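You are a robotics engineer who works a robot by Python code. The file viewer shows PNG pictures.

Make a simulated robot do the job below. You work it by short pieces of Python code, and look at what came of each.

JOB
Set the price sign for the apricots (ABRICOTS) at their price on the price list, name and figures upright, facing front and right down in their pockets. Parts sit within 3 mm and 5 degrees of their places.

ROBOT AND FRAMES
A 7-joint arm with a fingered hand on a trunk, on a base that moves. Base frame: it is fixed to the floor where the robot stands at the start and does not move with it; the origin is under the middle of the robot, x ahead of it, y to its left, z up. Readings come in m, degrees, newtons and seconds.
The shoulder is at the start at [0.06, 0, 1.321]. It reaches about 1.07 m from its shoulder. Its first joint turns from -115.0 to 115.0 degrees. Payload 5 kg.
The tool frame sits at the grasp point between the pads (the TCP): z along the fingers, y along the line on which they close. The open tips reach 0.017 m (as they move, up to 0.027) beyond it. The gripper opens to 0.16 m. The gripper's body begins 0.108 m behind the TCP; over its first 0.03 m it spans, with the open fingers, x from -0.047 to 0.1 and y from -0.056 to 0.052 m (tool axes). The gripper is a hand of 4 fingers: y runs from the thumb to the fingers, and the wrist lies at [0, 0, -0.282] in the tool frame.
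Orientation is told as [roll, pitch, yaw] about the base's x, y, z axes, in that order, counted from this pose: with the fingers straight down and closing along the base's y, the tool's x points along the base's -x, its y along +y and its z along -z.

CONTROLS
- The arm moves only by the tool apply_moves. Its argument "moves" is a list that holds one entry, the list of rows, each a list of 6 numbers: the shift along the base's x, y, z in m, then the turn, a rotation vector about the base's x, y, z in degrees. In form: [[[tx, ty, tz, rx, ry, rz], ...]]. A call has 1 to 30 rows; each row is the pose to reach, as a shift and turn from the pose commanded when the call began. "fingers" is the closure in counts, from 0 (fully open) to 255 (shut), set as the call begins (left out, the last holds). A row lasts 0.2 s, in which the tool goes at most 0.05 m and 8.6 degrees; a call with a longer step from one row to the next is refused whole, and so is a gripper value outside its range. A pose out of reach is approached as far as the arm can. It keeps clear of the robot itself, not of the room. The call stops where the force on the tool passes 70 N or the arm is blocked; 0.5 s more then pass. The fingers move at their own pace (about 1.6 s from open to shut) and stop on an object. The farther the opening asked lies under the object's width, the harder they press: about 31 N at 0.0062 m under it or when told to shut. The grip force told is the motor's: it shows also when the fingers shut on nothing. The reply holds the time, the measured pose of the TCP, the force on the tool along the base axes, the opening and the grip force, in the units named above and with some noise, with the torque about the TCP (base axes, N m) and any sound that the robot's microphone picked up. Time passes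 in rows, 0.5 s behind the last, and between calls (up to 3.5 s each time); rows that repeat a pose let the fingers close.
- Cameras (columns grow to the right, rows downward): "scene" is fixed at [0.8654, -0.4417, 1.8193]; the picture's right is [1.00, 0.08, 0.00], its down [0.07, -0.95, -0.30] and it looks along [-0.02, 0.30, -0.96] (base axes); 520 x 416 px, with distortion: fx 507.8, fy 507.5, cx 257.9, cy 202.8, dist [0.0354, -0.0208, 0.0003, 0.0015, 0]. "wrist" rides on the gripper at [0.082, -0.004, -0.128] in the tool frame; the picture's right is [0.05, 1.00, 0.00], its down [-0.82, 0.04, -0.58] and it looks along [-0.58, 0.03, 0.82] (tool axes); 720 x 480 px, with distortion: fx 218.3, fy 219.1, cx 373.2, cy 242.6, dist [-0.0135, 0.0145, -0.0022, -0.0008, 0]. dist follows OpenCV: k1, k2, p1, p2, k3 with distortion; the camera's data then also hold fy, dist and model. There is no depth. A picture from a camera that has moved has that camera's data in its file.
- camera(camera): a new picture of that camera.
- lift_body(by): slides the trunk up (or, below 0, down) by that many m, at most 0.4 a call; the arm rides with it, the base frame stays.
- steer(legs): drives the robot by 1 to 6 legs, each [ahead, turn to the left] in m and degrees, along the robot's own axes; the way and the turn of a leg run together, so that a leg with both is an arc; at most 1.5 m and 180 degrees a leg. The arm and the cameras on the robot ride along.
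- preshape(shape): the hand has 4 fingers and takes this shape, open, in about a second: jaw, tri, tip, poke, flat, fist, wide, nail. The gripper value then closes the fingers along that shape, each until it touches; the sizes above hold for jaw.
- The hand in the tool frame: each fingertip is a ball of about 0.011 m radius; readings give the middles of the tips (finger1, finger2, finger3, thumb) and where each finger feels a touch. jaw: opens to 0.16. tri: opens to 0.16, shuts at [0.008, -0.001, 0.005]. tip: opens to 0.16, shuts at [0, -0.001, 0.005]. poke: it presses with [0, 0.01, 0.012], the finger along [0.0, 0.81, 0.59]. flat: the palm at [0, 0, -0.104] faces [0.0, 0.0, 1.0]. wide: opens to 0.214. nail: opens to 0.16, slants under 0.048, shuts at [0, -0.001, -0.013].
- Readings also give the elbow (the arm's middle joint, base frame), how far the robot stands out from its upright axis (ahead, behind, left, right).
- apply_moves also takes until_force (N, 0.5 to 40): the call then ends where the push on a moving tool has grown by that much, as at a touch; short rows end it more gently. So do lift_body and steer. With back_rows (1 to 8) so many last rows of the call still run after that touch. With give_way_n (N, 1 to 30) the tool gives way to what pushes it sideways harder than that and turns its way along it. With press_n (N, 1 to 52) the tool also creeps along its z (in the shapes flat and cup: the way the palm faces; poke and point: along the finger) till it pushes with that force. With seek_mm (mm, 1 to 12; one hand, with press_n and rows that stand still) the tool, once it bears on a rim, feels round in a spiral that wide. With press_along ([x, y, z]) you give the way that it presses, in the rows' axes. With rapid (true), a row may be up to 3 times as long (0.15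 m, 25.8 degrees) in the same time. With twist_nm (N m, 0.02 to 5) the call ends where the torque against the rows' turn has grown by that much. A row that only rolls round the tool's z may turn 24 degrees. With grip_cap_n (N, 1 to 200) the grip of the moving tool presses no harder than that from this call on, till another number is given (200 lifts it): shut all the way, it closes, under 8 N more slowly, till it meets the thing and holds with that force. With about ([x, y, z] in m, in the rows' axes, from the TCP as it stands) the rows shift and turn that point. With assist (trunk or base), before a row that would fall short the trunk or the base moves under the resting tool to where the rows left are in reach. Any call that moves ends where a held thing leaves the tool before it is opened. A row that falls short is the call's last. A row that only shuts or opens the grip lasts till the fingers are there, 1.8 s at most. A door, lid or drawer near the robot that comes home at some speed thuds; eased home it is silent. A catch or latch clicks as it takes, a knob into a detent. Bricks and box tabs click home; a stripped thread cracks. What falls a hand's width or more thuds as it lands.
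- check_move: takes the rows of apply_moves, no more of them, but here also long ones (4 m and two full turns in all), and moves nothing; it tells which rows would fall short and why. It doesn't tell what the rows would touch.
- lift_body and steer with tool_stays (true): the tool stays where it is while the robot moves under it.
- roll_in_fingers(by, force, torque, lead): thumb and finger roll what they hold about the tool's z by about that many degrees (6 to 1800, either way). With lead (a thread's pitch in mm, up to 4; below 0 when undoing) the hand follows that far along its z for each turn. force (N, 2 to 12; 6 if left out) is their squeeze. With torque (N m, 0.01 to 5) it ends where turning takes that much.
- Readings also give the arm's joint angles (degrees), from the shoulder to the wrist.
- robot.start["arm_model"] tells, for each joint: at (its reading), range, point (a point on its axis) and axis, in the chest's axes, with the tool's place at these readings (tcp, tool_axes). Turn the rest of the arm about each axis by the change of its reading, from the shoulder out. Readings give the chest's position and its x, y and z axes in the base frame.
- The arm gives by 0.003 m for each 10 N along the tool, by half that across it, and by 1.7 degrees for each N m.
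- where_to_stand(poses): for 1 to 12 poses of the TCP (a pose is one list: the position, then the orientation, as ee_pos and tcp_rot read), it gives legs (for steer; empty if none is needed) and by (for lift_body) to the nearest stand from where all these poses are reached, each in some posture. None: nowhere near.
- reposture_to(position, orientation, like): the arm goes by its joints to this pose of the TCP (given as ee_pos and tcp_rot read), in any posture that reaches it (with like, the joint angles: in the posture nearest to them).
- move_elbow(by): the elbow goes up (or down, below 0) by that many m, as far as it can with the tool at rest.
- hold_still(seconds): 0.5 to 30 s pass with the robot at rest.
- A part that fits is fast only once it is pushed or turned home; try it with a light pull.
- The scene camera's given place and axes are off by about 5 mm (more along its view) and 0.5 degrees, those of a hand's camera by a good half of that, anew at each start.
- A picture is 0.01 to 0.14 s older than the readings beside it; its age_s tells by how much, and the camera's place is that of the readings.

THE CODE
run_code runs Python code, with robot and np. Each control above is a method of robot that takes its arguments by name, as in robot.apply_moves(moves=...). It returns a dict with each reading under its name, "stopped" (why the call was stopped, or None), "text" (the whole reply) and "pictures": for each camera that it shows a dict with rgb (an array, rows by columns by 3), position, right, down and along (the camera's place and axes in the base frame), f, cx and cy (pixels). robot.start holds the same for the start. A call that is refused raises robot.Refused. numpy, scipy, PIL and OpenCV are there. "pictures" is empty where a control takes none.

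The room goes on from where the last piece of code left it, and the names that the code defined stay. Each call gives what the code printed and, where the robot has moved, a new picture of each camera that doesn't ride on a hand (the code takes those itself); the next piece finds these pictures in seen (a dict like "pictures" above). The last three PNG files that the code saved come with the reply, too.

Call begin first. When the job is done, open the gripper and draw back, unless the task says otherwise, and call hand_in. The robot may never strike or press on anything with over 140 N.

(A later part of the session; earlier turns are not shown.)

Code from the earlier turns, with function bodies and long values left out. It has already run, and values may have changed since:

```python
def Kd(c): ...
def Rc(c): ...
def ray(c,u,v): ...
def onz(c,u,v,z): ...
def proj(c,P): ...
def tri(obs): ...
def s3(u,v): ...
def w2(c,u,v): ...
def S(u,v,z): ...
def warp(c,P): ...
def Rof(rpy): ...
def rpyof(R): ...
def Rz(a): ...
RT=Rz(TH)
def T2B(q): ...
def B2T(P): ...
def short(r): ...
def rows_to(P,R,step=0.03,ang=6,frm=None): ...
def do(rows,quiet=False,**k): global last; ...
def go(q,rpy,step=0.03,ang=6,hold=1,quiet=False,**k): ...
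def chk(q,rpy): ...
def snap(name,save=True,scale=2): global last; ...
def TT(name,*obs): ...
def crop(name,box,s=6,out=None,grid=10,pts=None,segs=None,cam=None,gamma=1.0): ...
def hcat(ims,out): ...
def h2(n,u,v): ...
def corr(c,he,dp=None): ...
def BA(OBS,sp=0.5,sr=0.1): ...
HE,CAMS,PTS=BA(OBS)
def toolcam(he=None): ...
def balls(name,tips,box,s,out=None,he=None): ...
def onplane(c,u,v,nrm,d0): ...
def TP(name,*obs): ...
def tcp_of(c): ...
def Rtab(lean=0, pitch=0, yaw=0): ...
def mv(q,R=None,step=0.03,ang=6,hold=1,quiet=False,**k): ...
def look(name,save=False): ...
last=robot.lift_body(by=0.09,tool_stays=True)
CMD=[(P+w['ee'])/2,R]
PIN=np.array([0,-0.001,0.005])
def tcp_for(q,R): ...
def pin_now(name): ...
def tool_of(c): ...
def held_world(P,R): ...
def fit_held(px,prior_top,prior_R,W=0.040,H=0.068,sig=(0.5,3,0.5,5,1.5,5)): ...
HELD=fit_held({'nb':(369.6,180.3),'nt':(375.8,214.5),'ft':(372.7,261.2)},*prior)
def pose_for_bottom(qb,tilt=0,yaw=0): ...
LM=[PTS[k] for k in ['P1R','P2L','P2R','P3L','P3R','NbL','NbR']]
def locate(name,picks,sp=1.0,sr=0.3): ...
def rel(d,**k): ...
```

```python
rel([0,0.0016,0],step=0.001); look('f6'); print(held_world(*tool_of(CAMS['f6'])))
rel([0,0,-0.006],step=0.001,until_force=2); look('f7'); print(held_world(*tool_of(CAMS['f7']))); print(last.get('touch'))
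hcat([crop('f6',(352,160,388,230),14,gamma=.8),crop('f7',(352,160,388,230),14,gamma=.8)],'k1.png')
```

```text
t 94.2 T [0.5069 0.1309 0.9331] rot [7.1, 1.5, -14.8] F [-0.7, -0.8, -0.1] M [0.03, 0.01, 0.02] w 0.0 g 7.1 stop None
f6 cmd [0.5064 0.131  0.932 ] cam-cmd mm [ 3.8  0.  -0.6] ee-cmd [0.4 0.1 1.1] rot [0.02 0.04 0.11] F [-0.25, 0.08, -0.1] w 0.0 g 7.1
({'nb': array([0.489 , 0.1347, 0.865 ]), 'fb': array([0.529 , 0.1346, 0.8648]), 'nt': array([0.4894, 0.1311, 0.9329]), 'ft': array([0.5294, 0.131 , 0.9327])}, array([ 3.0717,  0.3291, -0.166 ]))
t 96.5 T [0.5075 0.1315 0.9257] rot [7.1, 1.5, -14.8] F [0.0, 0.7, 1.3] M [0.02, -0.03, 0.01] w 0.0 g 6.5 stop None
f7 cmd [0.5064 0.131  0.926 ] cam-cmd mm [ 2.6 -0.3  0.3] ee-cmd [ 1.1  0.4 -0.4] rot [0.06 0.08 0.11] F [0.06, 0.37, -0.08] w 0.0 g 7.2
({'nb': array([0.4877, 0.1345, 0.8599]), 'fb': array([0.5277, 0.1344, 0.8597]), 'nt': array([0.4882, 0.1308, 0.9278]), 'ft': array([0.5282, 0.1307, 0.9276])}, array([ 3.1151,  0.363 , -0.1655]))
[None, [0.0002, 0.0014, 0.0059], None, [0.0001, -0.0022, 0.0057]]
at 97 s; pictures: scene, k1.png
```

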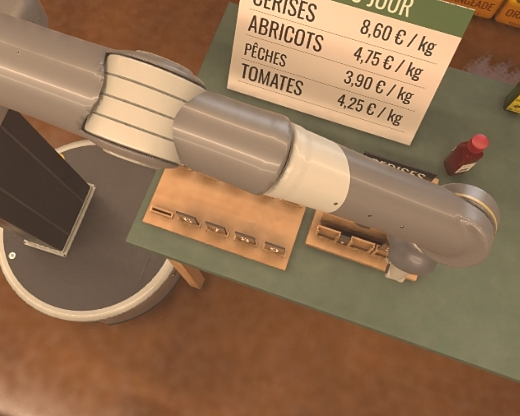

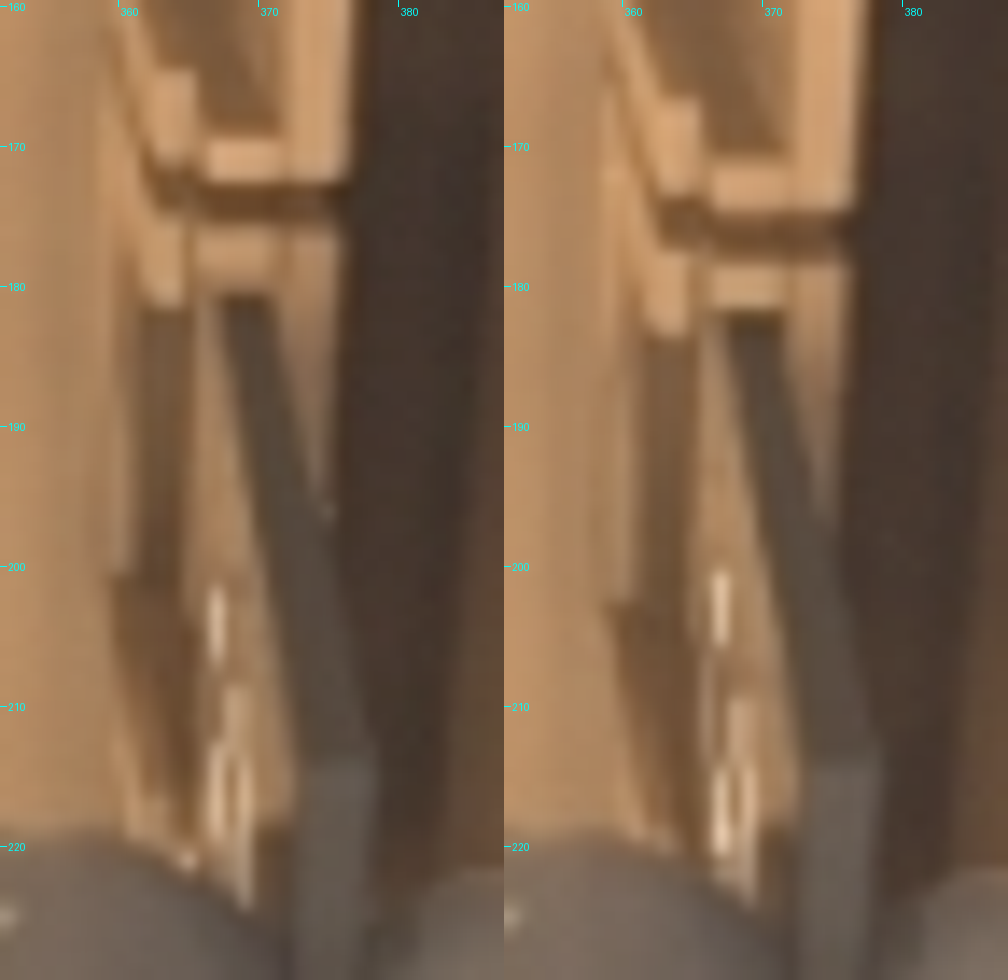

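```python
rel([0,0,-0.012],step=0.002,until_force=2.5); look('f8'); print(last.get('touch'))
if not last['stopped']:
    rel([0,0,-0.010],step=0.002,until_force=2.5); look('f9'); print(last.get('touch')); print(held_world(*tool_of(CAMS['f9'])))
    hcat([crop('f8',(340,160,440,300),7,gamma=.8),crop('f9',(340,160,440,300),7,gamma=.8)],'k1.png')
```

```text
t 99.0 T [0.508  0.131  0.9179] rot [7.1, 1.5, -14.8] F [-1.6, -2.1, -0.6] M [0.03, 0.01, 0.01] w 0.0 g 6.8 stop stopped in row 7: the force on the tool changed by as much as was asked; the commanded pose now lies on the row's line, as far along as the tool got
f8 cmd [0.508  0.131  0.9179] cam-cmd mm [ 1.3 -0.9 -1.8] ee-cmd [0.4 0.2 0.1] rot [ 0.1  -0.02  0.13] F [-1.24, -2.63, 0.2] w 0.0 g 6.5
[None, [0.0, 0.0006, 0.0061], None, [0.0005, -0.0026, 0.0053]]
t 100.8 T [0.5082 0.1293 0.9156] rot [7.2, 1.5, -14.7] F [-0.9, -2.6, 0.2] M [0.1, -0.03, -0.04] w 0.0 g 7.0 stop stopped in row 4: the force on the tool changed by as much as was asked; the commanded pose now lies on the row's line, as far along as the tool got
f9 cmd [0.5082 0.1293 0.9156] cam-cmd mm [ 2.2  1.5 -0.8] ee-cmd [-0.   0.1  0. ] rot [-0.05 -0.07 -0.07] F [-0.24, -3.39, 0.74] w 0.0 g 6.4
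[None, [0.0001, 0.0006, 0.0053], None, [0.0005, -0.0027, 0.0049]]
({'nb': array([0.4893, 0.1347, 0.8484]), 'fb': array([0.5293, 0.1345, 0.8482]), 'nt': array([0.4895, 0.1309, 0.9163]), 'ft': array([0.5295, 0.1307, 0.9161])}, array([ 3.201 ,  0.219 , -0.2394]))
at 101 s; pictures: scene, k1.png
```

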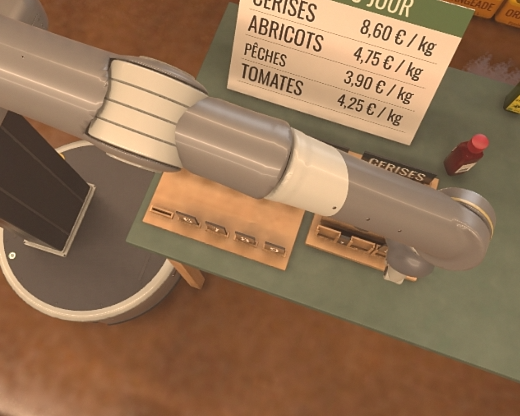

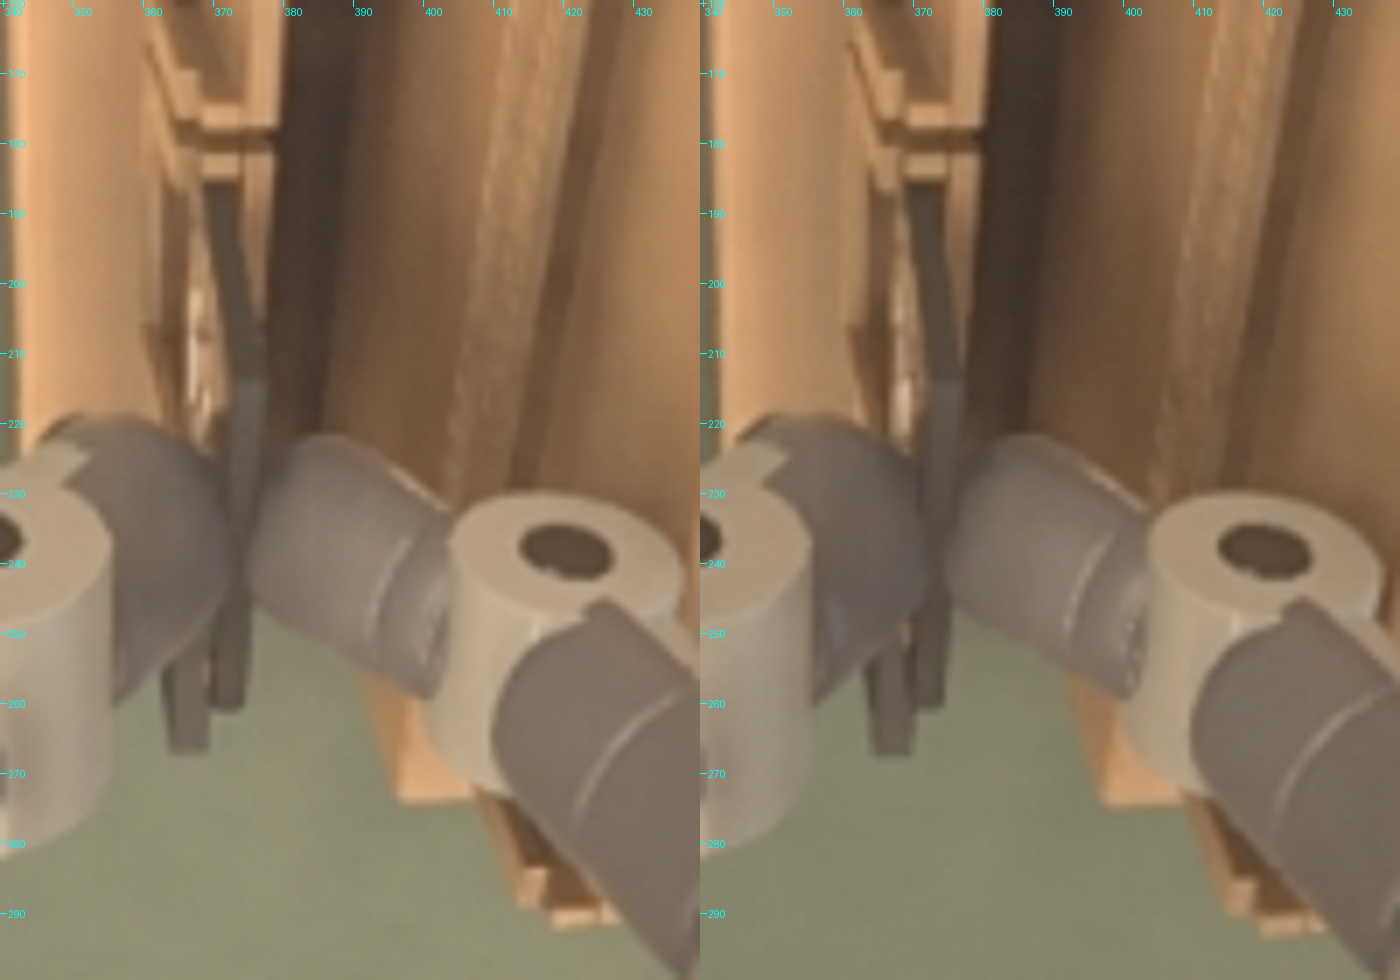

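```python
rel([0,-0.002,0.003],step=0.002); look('f10'); print(last.get('touch'),last['fingertips']); print(held_world(*tool_of(CAMS['f10'])))
hcat([crop('f10',(340,160,440,300),7,gamma=.8,pts=np.array(LM),cam=CAMS['f10'])],'k1.png')
```

```text
t 102.3 T [0.5073 0.1292 0.9188] rot [7.1, 1.6, -14.7] F [0.2, 0.7, 0.1] M [0.03, -0.01, -0.03] w 0.0 g 6.9 stop None
f10 cmd [0.5082 0.1273 0.9186] cam-cmd mm [ 0.7  1.  -0.7] ee-cmd [-0.8  1.7  0.1] rot [-0.14  0.04  0.05] F [0.15, -0.24, -0.45] w 0.0 g 6.7
[None, [-0.0003, 0.0014, 0.0063], None, [0.0002, -0.0014, 0.0052]] [[0.0297, 0.0973, 0.0039], [0.0001, 0.0104, 0.0066], [-0.03, 0.0944, 0.0045], [0.0004, -0.0128, 0.0034]]
({'nb': array([0.4877, 0.132 , 0.8516]), 'fb': array([0.5277, 0.1319, 0.8513]), 'nt': array([0.4881, 0.1283, 0.9195]), 'ft': array([0.5281, 0.1282, 0.9192])}, array([ 3.1143,  0.3266, -0.1274]))
at 103 s; pictures: scene, k1.png
```

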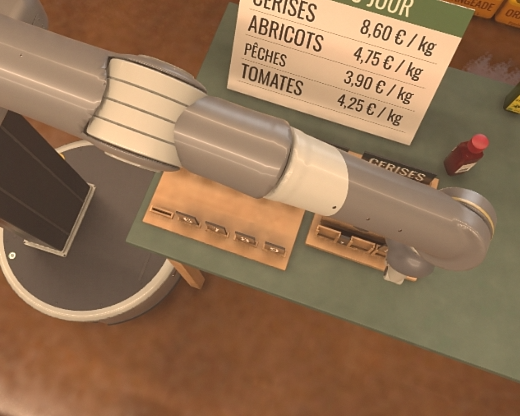

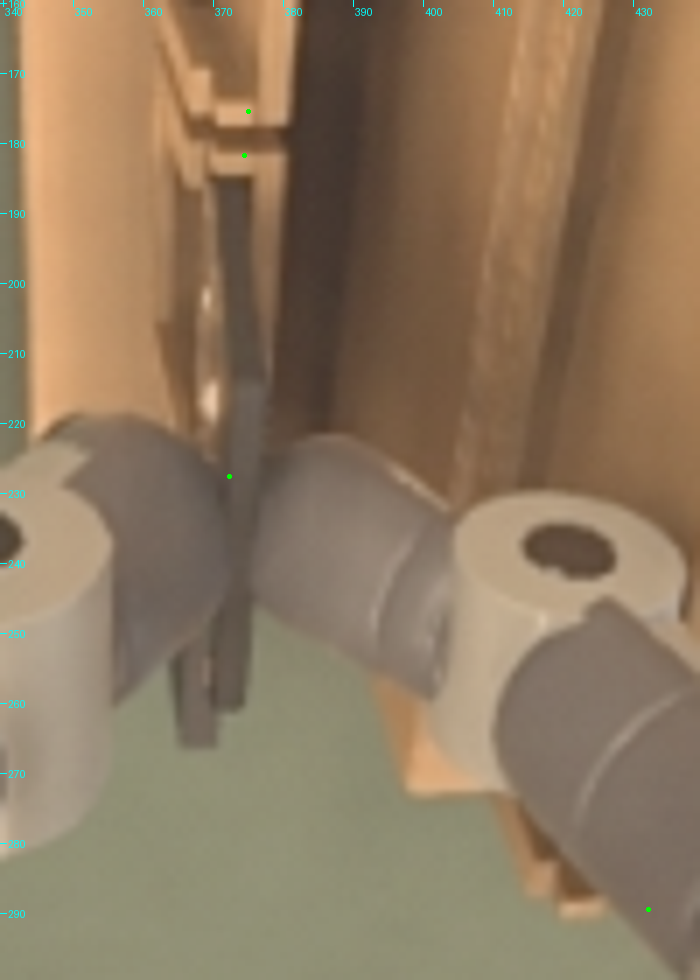

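```python
r=rel([0,-0.0015,0],hold=3,fingers=243); print(r['text']); look('f11')
hcat([crop('f11',(340,160,440,300),7,gamma=.8)],'k1.png')
```

```text
t 104.1 T [0.508  0.1264 0.9196] rot [7.1, 1.6, -14.7] F [0.3, 0.1, -0.4] M [-0.01, 0.0, 0.0] w 0.006 g 0.0 stop None
clock: 104.1
ee_pos: [1.0999, -0.2326, 0.9196]
tcp_rot: [7.1, 1.6, -14.7]
force: [0.3, 0.1, -0.4]
mean force: [-0.06, 0.13, 0.4]
ft_torque: [-0.01, 0.0, 0.0]
width: 0.006
gripper_force: 0.0
shape: tip
fingertips: [[0.03, 0.1118, -0.0047], [-0.0004, 0.0138, 0.0058], [-0.0298, 0.1119, -0.0045], [0.0005, -0.0156, 0.004]]
joint angles: [8.2, 78.5, 20.1, 42.3, -34.9, 73.7, -105.6]
elbow: [0.7367, -0.2141, 1.3496]
joints allow a turn about the tool's z of: [300.0, -70.0]
trunk travel left (down, up): [-0.919, 0.071]
robot x, y, heading: [0.3154, -0.0749, -13.0]
stands out: [0.865, 0.302, 0.345, 0.345]
chest position: [0.3127, -0.0715, 1.31]
chest axes: [[0.9738, -0.2274, -0.0001], [0.2274, 0.9738, 0.0], [0.0001, 0.0, 1.0]]
f11 cmd [0.5082 0.1258 0.9186] cam-cmd mm [1.7 0.8 0. ] ee-cmd [-0.2  0.7  1. ] rot [-0.18 -0.12  0.01] F [-0.18, 0.08, -0.59] w 0.0069 g 0.0
at 105 s; pictures: scene, k1.png
```

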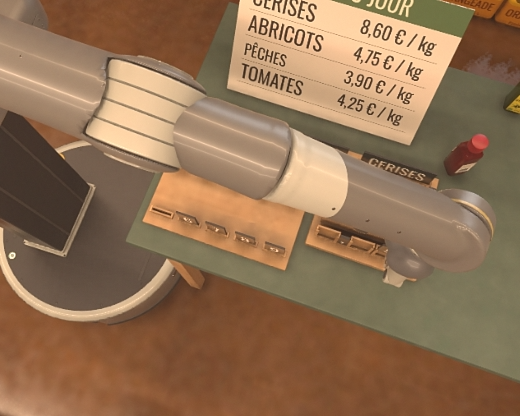

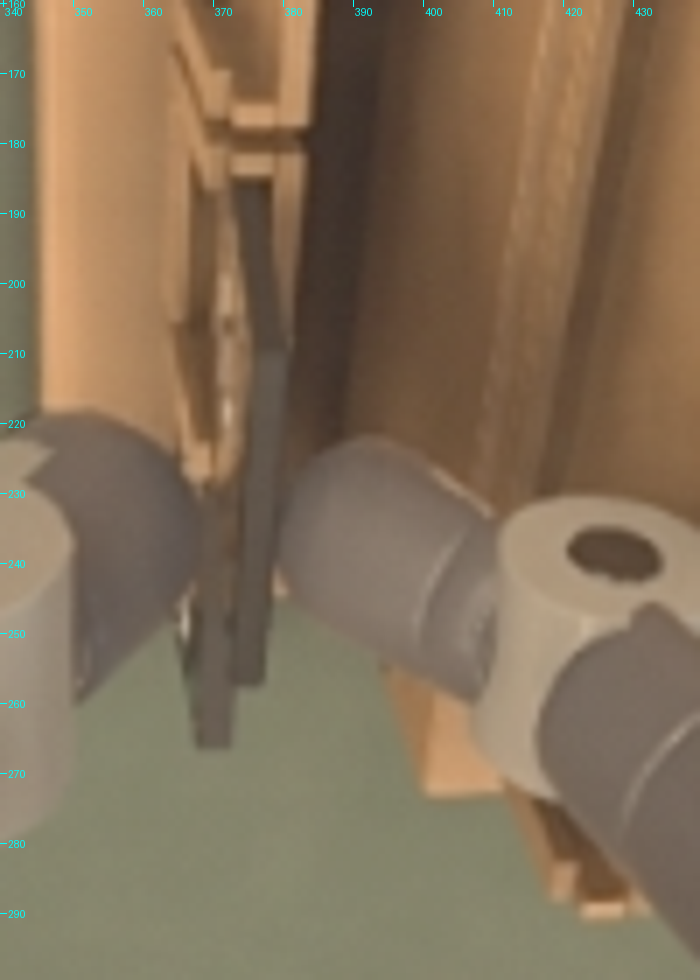

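```python
rel([0,0,0.02],step=0.005); look('f12')
mv([0.50,0.12,0.97],Rtab(0),fingers=120)
mv([0.50,0.05,0.95],Rtab(0,0,50)); look('f13',True)
hcat([crop('f12',(340,140,440,280),7,gamma=.8),crop('f13',(300,200,460,360),6,gamma=.8)],'k1.png')
```

```text
t 106.2 T [0.507  0.1273 0.9386] rot [7.1, 1.6, -14.7] F [0.2, 1.1, 0.1] M [0.02, -0.01, -0.01] w 0.0053 g 0.0 stop None
f12 cmd [0.5082 0.1258 0.9386] cam-cmd mm [ 0.2 -0.2  0.2] ee-cmd [-1.4  1.6 -0.1] rot [-0.14 -0.02  0.01] F [0.1, 0.47, -0.13] w 0.0053 g 0.0
t 108.2 T [0.4991 0.1198 0.9704] rot [0.3, -0.1, -14.8] F [-0.7, 0.3, -0.2] M [0.0, -0.02, -0.01] w 0.0835 g 0.1 stop None
t 110.4 T [0.5006 0.0538 0.9513] rot [0.2, -0.1, 35.7] F [0.0, 0.6, 0.1] M [0.03, 0.01, -0.02] w 0.0835 g 0.0 stop None
f13 cmd [0.5  0.05 0.95] cam-cmd mm [2.1 2.4 0.5] ee-cmd [0.5 4.1 1.3] rot [-0.04 -0.04  0.09] F [0.46, 0.11, 0.24] w 0.0835 g 0.1
at 111 s; pictures: scene, f13.png, k1.png
```

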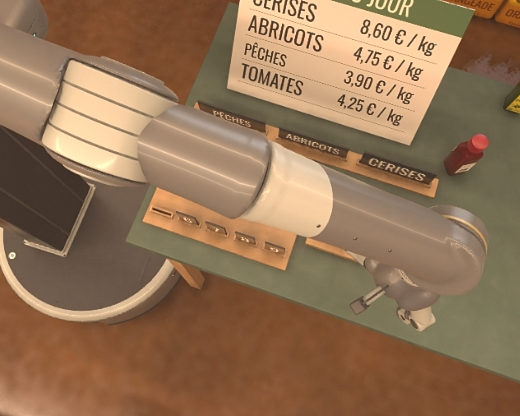

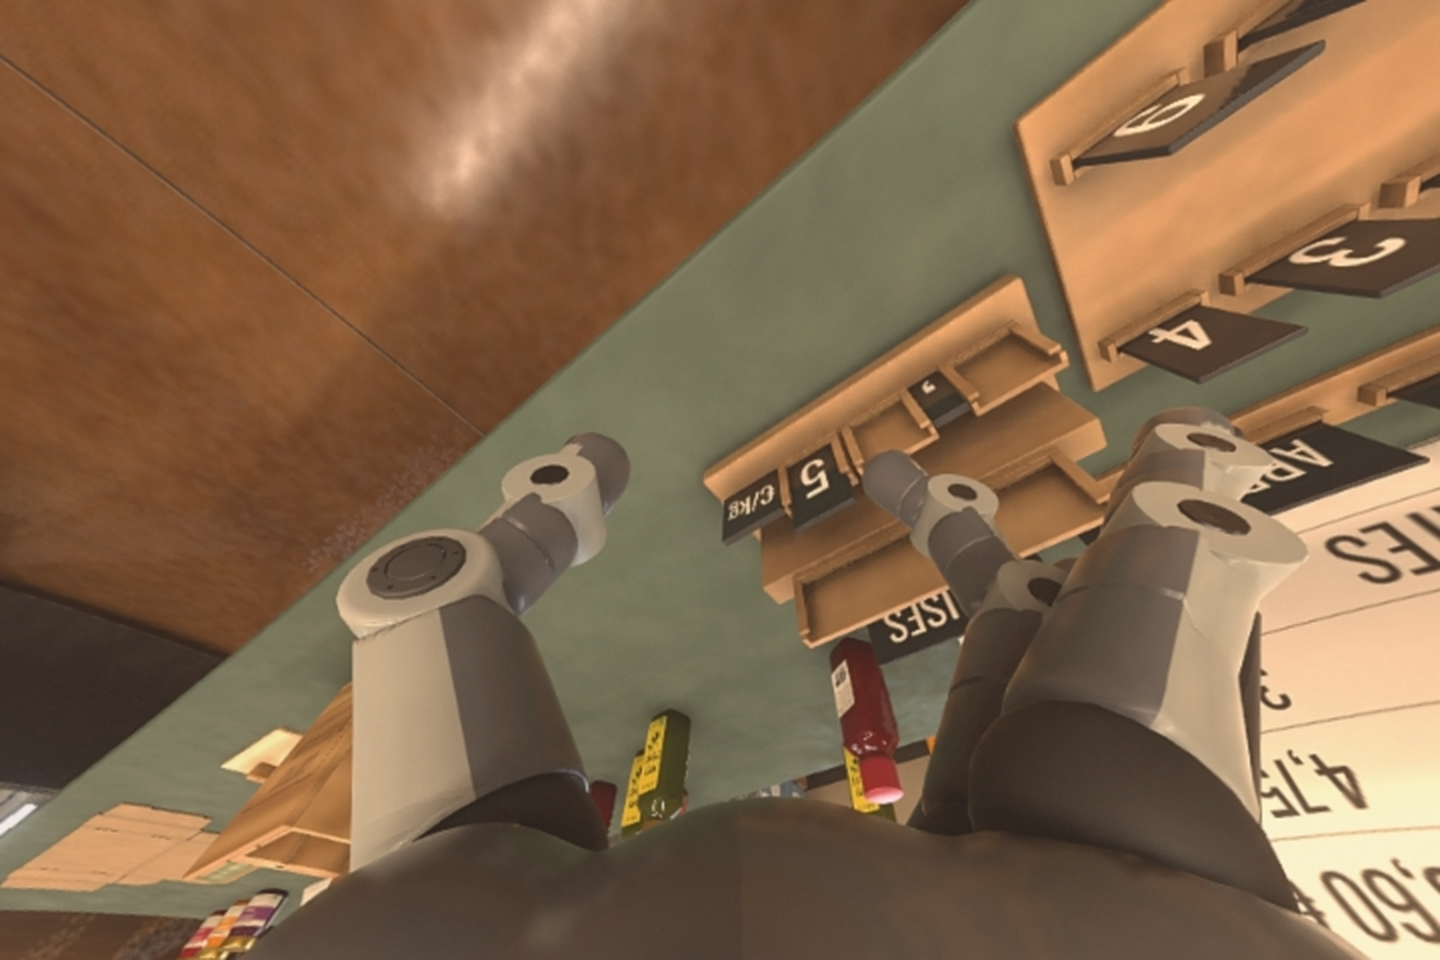

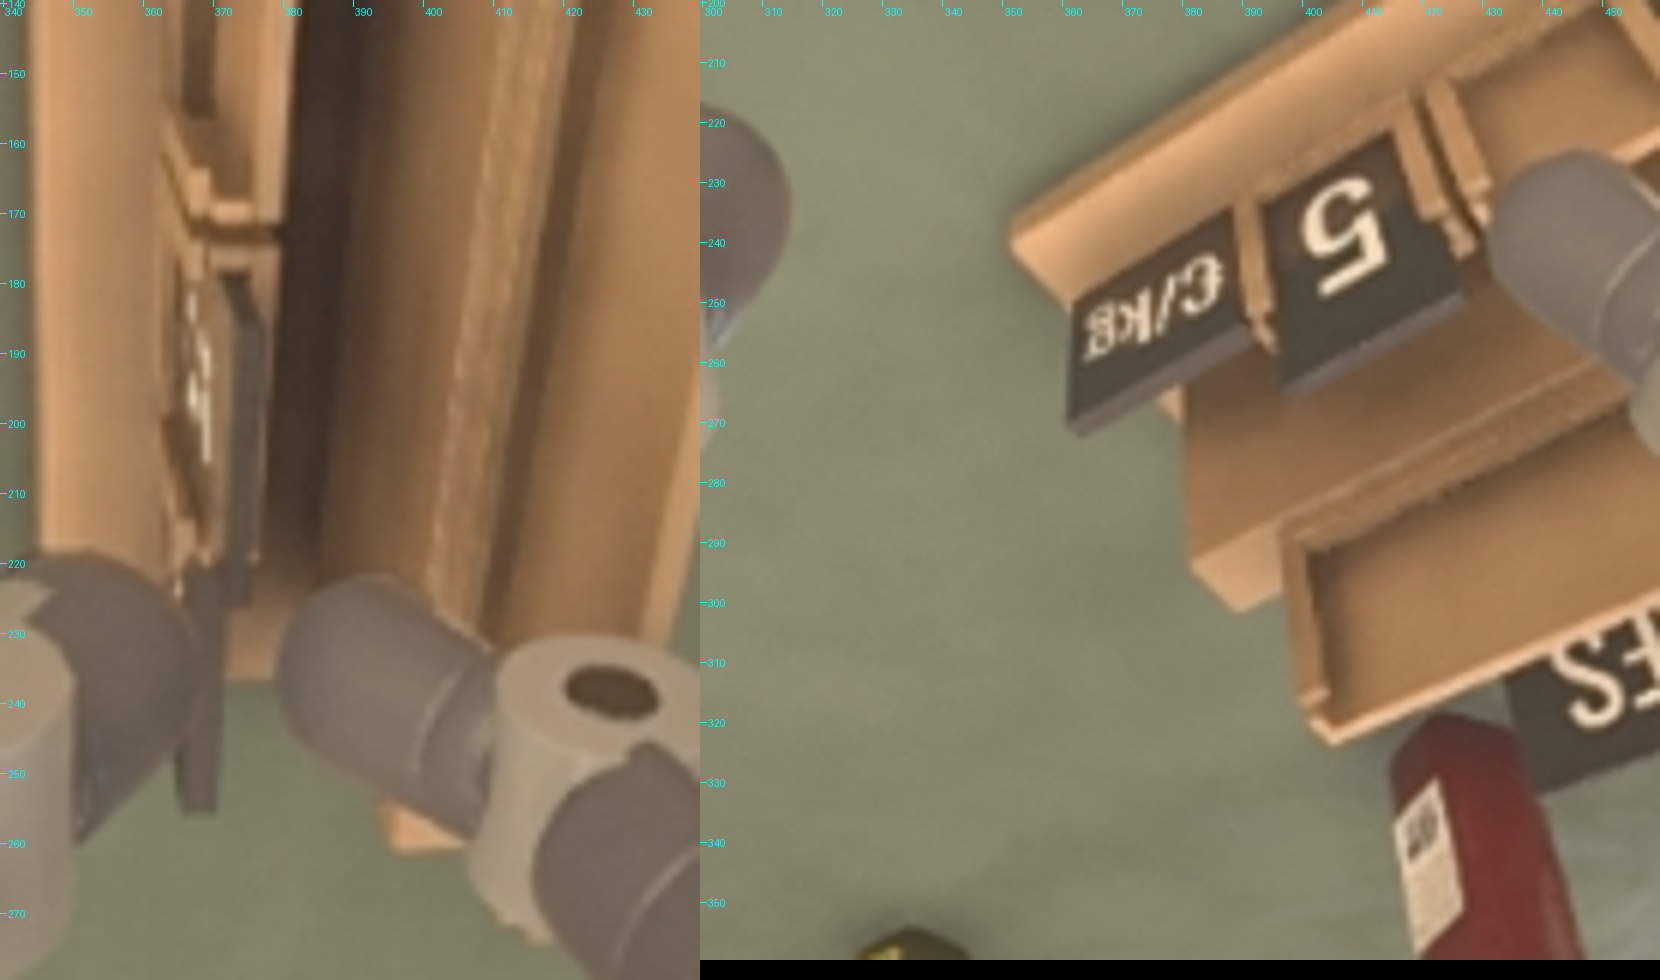

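```python
TP('5 top L',('f12',374.8,186.3),('f13',426.7,249.5))
TP('5 top R',('f12',373,226.3),('f13',396.8,265.0))
print(B2T(onplane(CAMS['f13'],426.7,249.5,RT[:,1],RT[:,1]@T2B([0,0.1345,0]))),B2T(onplane(CAMS['f13'],396.8,265.0,RT[:,1],RT[:,1]@T2B([0,0.1345,0]))))
mv([0.42,0.07,0.97],Rtab(0),fingers=222)
mv([0.24,0.072,0.94],Rtab(0)); look('g1')
Rg=Rtab(5)
mv(tcp_for([0.178,0.073,0.90],Rg),Rg); look('g2'); print(last['joint angles'],last['fingertips'])
hcat([crop('g1',(355,80,405,180),10,gamma=.7),crop('g2',(350,150,400,250),10,gamma=.7)],'k1.png')
```

```text
5 top L [0.4886 0.1323 0.8873] [[0.2, 0.8], [0.4, -0.5]]
5 top R [0.5282 0.1328 0.8855] [[0.1, 0.3], [0.1, -0.2]]
[0.4897 0.1345 0.8849] [0.5293 0.1345 0.8835]
t 113.3 T [0.4195 0.0705 0.9716] rot [-0.1, 0.0, -14.7] F [-0.4, -0.5, 0.6] M [0.0, -0.01, 0.02] w 0.0199 g 0.0 stop None
t 115.3 T [0.2394 0.0742 0.9384] rot [-0.1, 0.0, -14.6] F [-0.3, -0.9, 0.7] M [0.04, 0.01, -0.01] w 0.0207 g 0.0 stop None
g1 cmd [0.24  0.072 0.94 ] cam-cmd mm [ 2.6  0.2 -0.9] ee-cmd [-0.6  2.3 -1.4] rot [-0.22  0.12 -0.08] F [0.46, 0.13, 0.04] w 0.0207 g 0.1
t 116.8 T [0.1768 0.0774 0.9064] rot [4.8, 0.0, -14.5] F [0.0, 0.3, 0.7] M [-0.01, 0.0, 0.04] w 0.0207 g 0.1 stop None
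g2 cmd [0.178  0.0736 0.9051] cam-cmd mm [-0.2  3.3 -0.9] ee-cmd [-0.9  3.7  1.5] rot [-0.23  0.06  0.01] F [0.05, 0.26, -0.08] w 0.0207 g 0.0
[19.2, 44.6, 14.5, 125.2, -28.5, 15.0, -76.8] [[0.0293, 0.1249, -0.0151], [-0.0006, 0.0214, 0.0061], [-0.0296, 0.1235, -0.0137], [-0.0007, -0.0234, 0.0034]]
at 117 s; pictures: scene, k1.png
```

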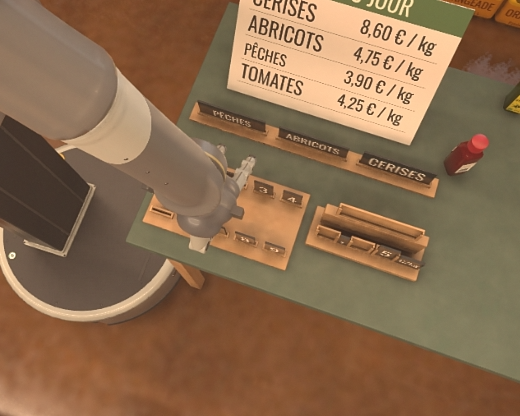

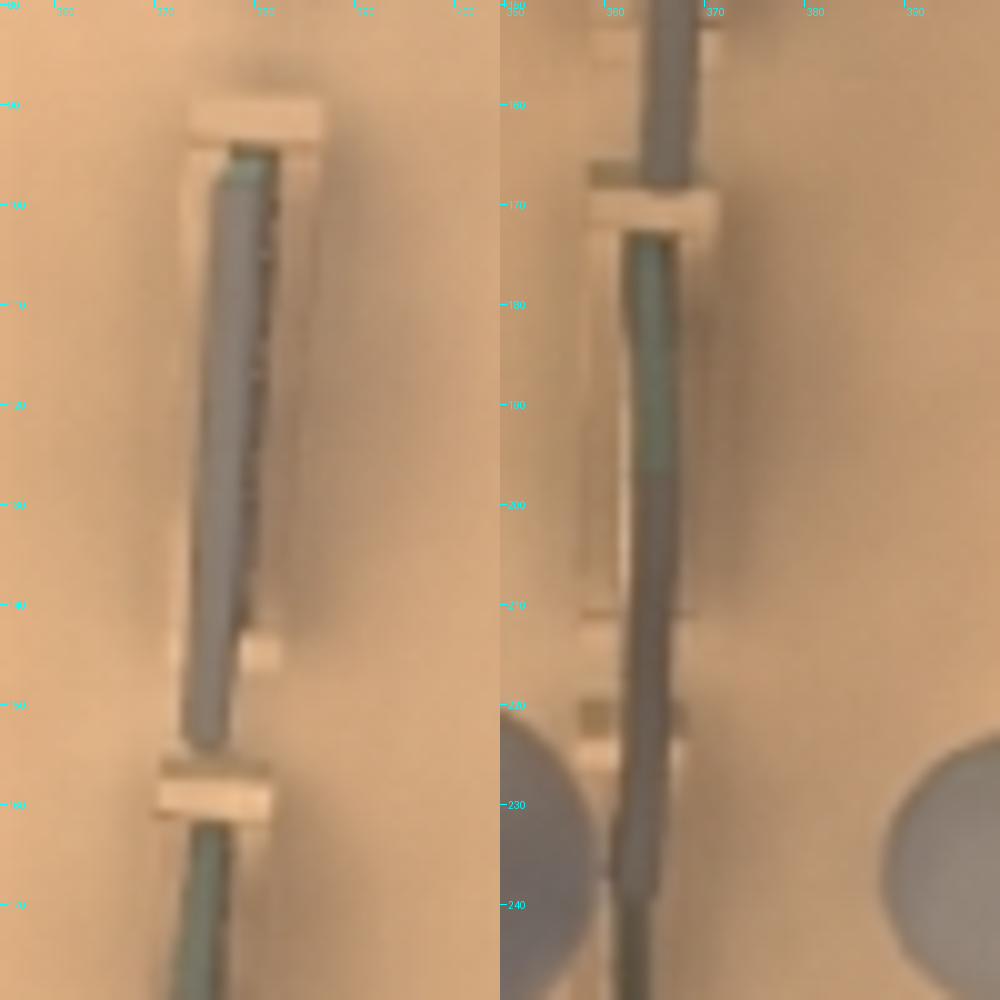

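```python
def edge(n,uvs,z): 
    a=np.array([B2T(onz(CAMS[n],u,v,z)) for u,v in uvs]); print(n,a.ravel(),'mid',a.mean(0),'len',np.linalg.norm(a[1]-a[0])); return a.mean(0)
edge('g1',[(378.6,97.7),(374.8,154.6)],0.875); m=edge('g2',[(365.3,196.3),(363.0,239.7)],0.875)
pin=B2T(tool_of(CAMS['g2'])[0]+tool_of(CAMS['g2'])[1]@PIN); print(pin)
d=np.array([m[0],m[1]+0.0004,0.8685])-pin; print(d)
rel([d[0],d[1],-0.012],step=0.01); rel([0,0,d[2]+0.012],step=0.005,until_force=3)
look('g3'); print(pin_now('g3'),last.get('touch'))
crop('g3',(310,160,440,290),8,'k1.png',gamma=.8)
```

```text
g1 [0.1606 0.0714 0.875  0.2003 0.0708 0.875 ] mid [0.1805 0.0711 0.875 ] len 0.03974270612448961
g2 [0.1578 0.0718 0.875  0.1979 0.0711 0.875 ] mid [0.1779 0.0714 0.875 ] len 0.04002219404928503
[0.1778 0.0762 0.8991]
[ 0.0001 -0.0044 -0.0306]
t 118.1 T [0.1775 0.074  0.892 ] rot [4.8, 0.1, -14.5] F [-0.2, -0.4, 0.2] M [0.0, 0.0, 0.0] w 0.0207 g 0.1 stop None
t 119.3 T [0.1778 0.0717 0.8737] rot [4.8, 0.1, -14.5] F [0.3, 0.0, 0.1] M [0.0, 0.03, 0.0] w 0.0207 g 0.0 stop None
g3 cmd [0.1781 0.0691 0.8744] cam-cmd mm [-0.1  3.7 -0.3] ee-cmd [-0.5  2.6 -0.5] rot [-0.3   0.06 -0.04] F [-0.07, 0.19, -0.24] w 0.0207 g 0.0
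[0.178  0.0722 0.8691] None
at 120 s; pictures: scene, k1.png
```

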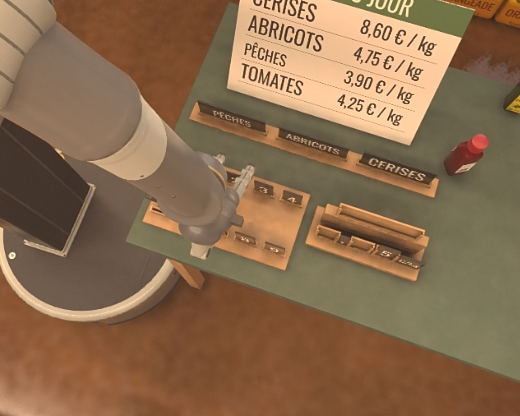

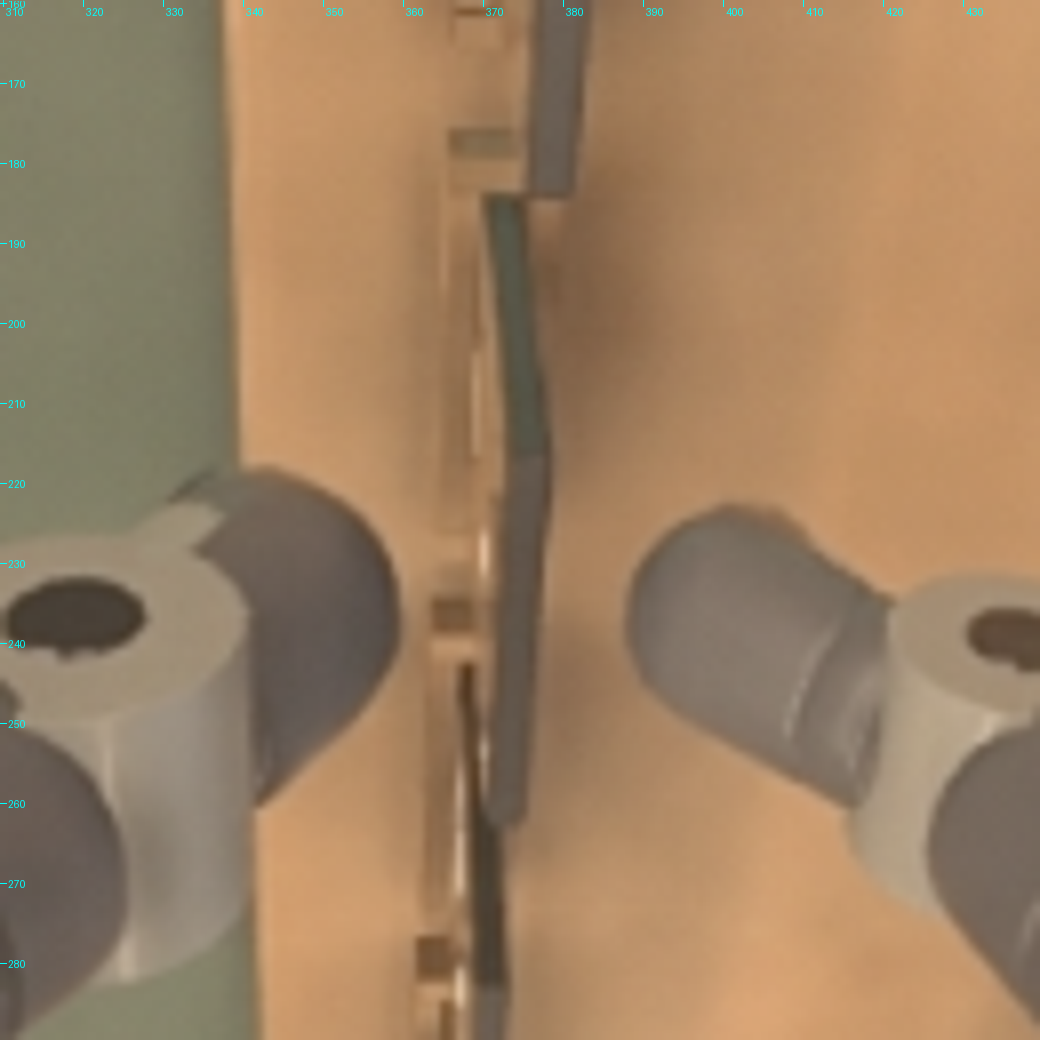

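```python
rel([0.0015,0,0]); 
do([[0]*6]*8,fingers=255,grip_cap_n=7); look('g4'); print(last.get('touch'),last['fingertips'])
rel([0,0,0.02],step=0.004); rel([0,0,0.06],step=0.015); look('g5'); print(last.get('touch'))
hcat([crop('g4',(345,165,405,275),10,gamma=.8),crop('g5',(345,165,405,275),10,gamma=.8)],'k1.png')
```

```text
t 120.4 T [0.1795 0.0714 0.8743] rot [4.8, 0.0, -14.5] F [0.2, 0.1, 0.3] M [0.0, -0.02, 0.01] w 0.0207 g 0.0 stop None
t 123.3 T [0.1793 0.0715 0.8742] rot [4.8, 0.0, -14.5] F [0.4, 0.3, -0.1] M [0.01, -0.01, 0.02] w 0.0025 g 6.6 stop None
g4 cmd [0.1796 0.0691 0.8744] cam-cmd mm [ 1.8  1.9 -1. ] ee-cmd [-0.3  2.4 -0.2] rot [-0.2   0.01 -0.12] F [0.07, 0.29, -0.08] w 0.0025 g 7.0
[None, [0.0, 0.001, 0.0054], None, [0.0, -0.0029, 0.0044]] [[0.03, 0.0939, 0.0058], [0.0001, 0.0102, 0.007], [-0.0297, 0.0949, 0.004], [-0.0002, -0.0125, 0.0032]]
t 125.3 T [0.1796 0.0723 0.8942] rot [4.8, 0.0, -14.5] F [0.0, -0.2, -1.3] M [-0.02, -0.01, 0.01] w 0.0025 g 6.7 stop None
t 126.8 T [0.1794 0.0716 0.954 ] rot [4.8, 0.0, -14.5] F [0.0, 0.6, -0.3] M [0.01, 0.02, -0.01] w 0.0025 g 7.5 stop None
g5 cmd [0.1796 0.0691 0.9544] cam-cmd mm [ 0.7  2.7 -0.9] ee-cmd [-0.5  2.5 -0.2] rot [-0.22  0.07 -0.06] F [0.11, -0.12, 0.3] w 0.0025 g 6.5
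[None, [0.0002, 0.0014, 0.005], None, [0.0003, -0.0022, 0.0042]]
at 127 s; pictures: scene, k1.png
```

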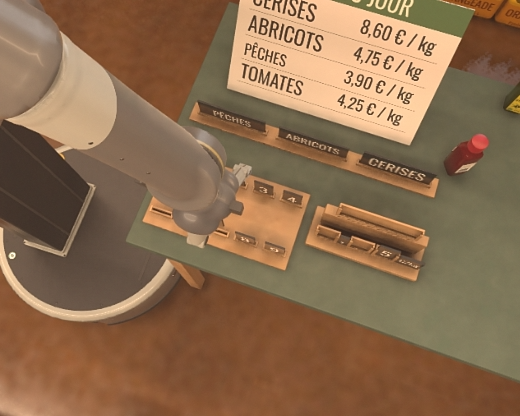

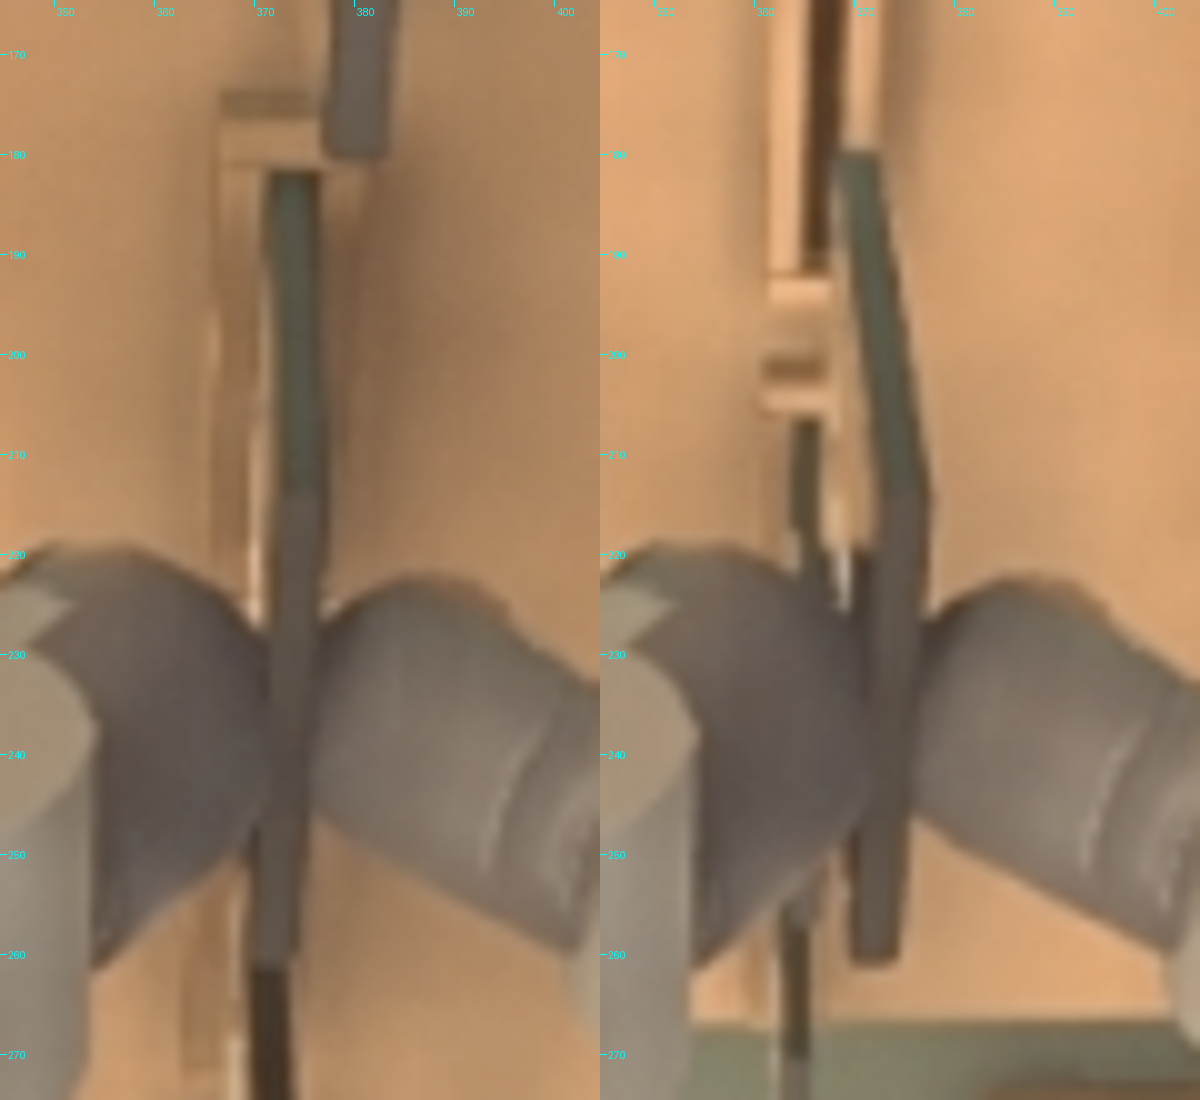

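```python
Pt,Rt=tool_of(CAMS['g4'])
prior=(Rt.T@(T2B([0.1805,0.071,0.875])-Pt),Rt.T@RT); print(prior[0])
prior=((prior[0]+HELD[0])/2,prior[1])
HELD=fit_held({'nb':(370.4,179.7),'nt':(375.3,213.8),'ft':(372.0,261.2)},*prior); print(HELD)
CMD[0]=CMD[0]+RT@np.array([0,0.0023,0])
q,R=pose_for_bottom([0.4573,0.1345,0.873],3); print(q,rpyof(R))
mv([0.26,0.11,0.98],step=0.03); mv([q[0]-0.0015,q[1],0.975],R,step=0.03)
mv(q-[0.0015,0,0],R,step=0.008,until_force=3); look('g6'); print(held_world(*tool_of(CAMS['g6'])))
hcat([crop('g6',(350,120,395,230),11,gamma=.8),crop('g6',(350,120,395,230),11,pts=np.array(LM),cam=CAMS['g6'],gamma=.8)],'k1.png')
crop('g6',(340,30,480,170),7,'k2.png',pts=np.array(list(PTS.values())),cam=CAMS['g6'],gamma=.8)
```

```text
[ 0.0009  0.0001 -0.0015]
fit [-0.09 -0.4  -0.31  1.72 -0.98 -0.4 ] res [-0.   -0.18  0.01 -0.11  0.    0.4 ]
(array([ 0.001 , -0.0003, -0.0012]), array([[-0.9998, -0.0049,  0.0172],
       [-0.0039,  0.9986,  0.0535],
       [-0.0175,  0.0534, -0.9984]]), 0.04, 0.068)
[0.4582 0.1314 0.9397] [  6.066    0.9722 -14.2696]
t 128.8 T [0.2595 0.112  0.9792] rot [4.8, -0.2, -14.6] F [0.0, 0.4, -0.4] M [0.05, 0.0, -0.03] w 0.0025 g 7.2 stop None
t 130.8 T [0.4566 0.1339 0.975 ] rot [5.8, 0.9, -14.3] F [0.2, -0.2, -0.3] M [0.01, 0.02, -0.01] w 0.0025 g 7.0 stop None
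t 132.6 T [0.455  0.1304 0.941 ] rot [5.8, 0.9, -14.3] F [0.2, 0.2, -0.5] M [0.01, -0.05, -0.02] w 0.0025 g 7.0 stop None
g6 cmd [0.4567 0.1314 0.9397] cam-cmd mm [ 1.1 -0.1  1.2] ee-cmd [-1.7 -1.1  1.7] rot [-0.28 -0.31  0.13] F [-0.05, 0.18, -0.2] w 0.0025 g 6.8
({'nb': array([0.4372, 0.134 , 0.8741]), 'fb': array([0.4772, 0.1341, 0.8743]), 'nt': array([0.4369, 0.1308, 0.942 ]), 'ft': array([0.4769, 0.1309, 0.9422])}, array([ 2.71  , -0.3104,  0.1512]))
at 133 s; pictures: scene, k1.png, k2.png
```

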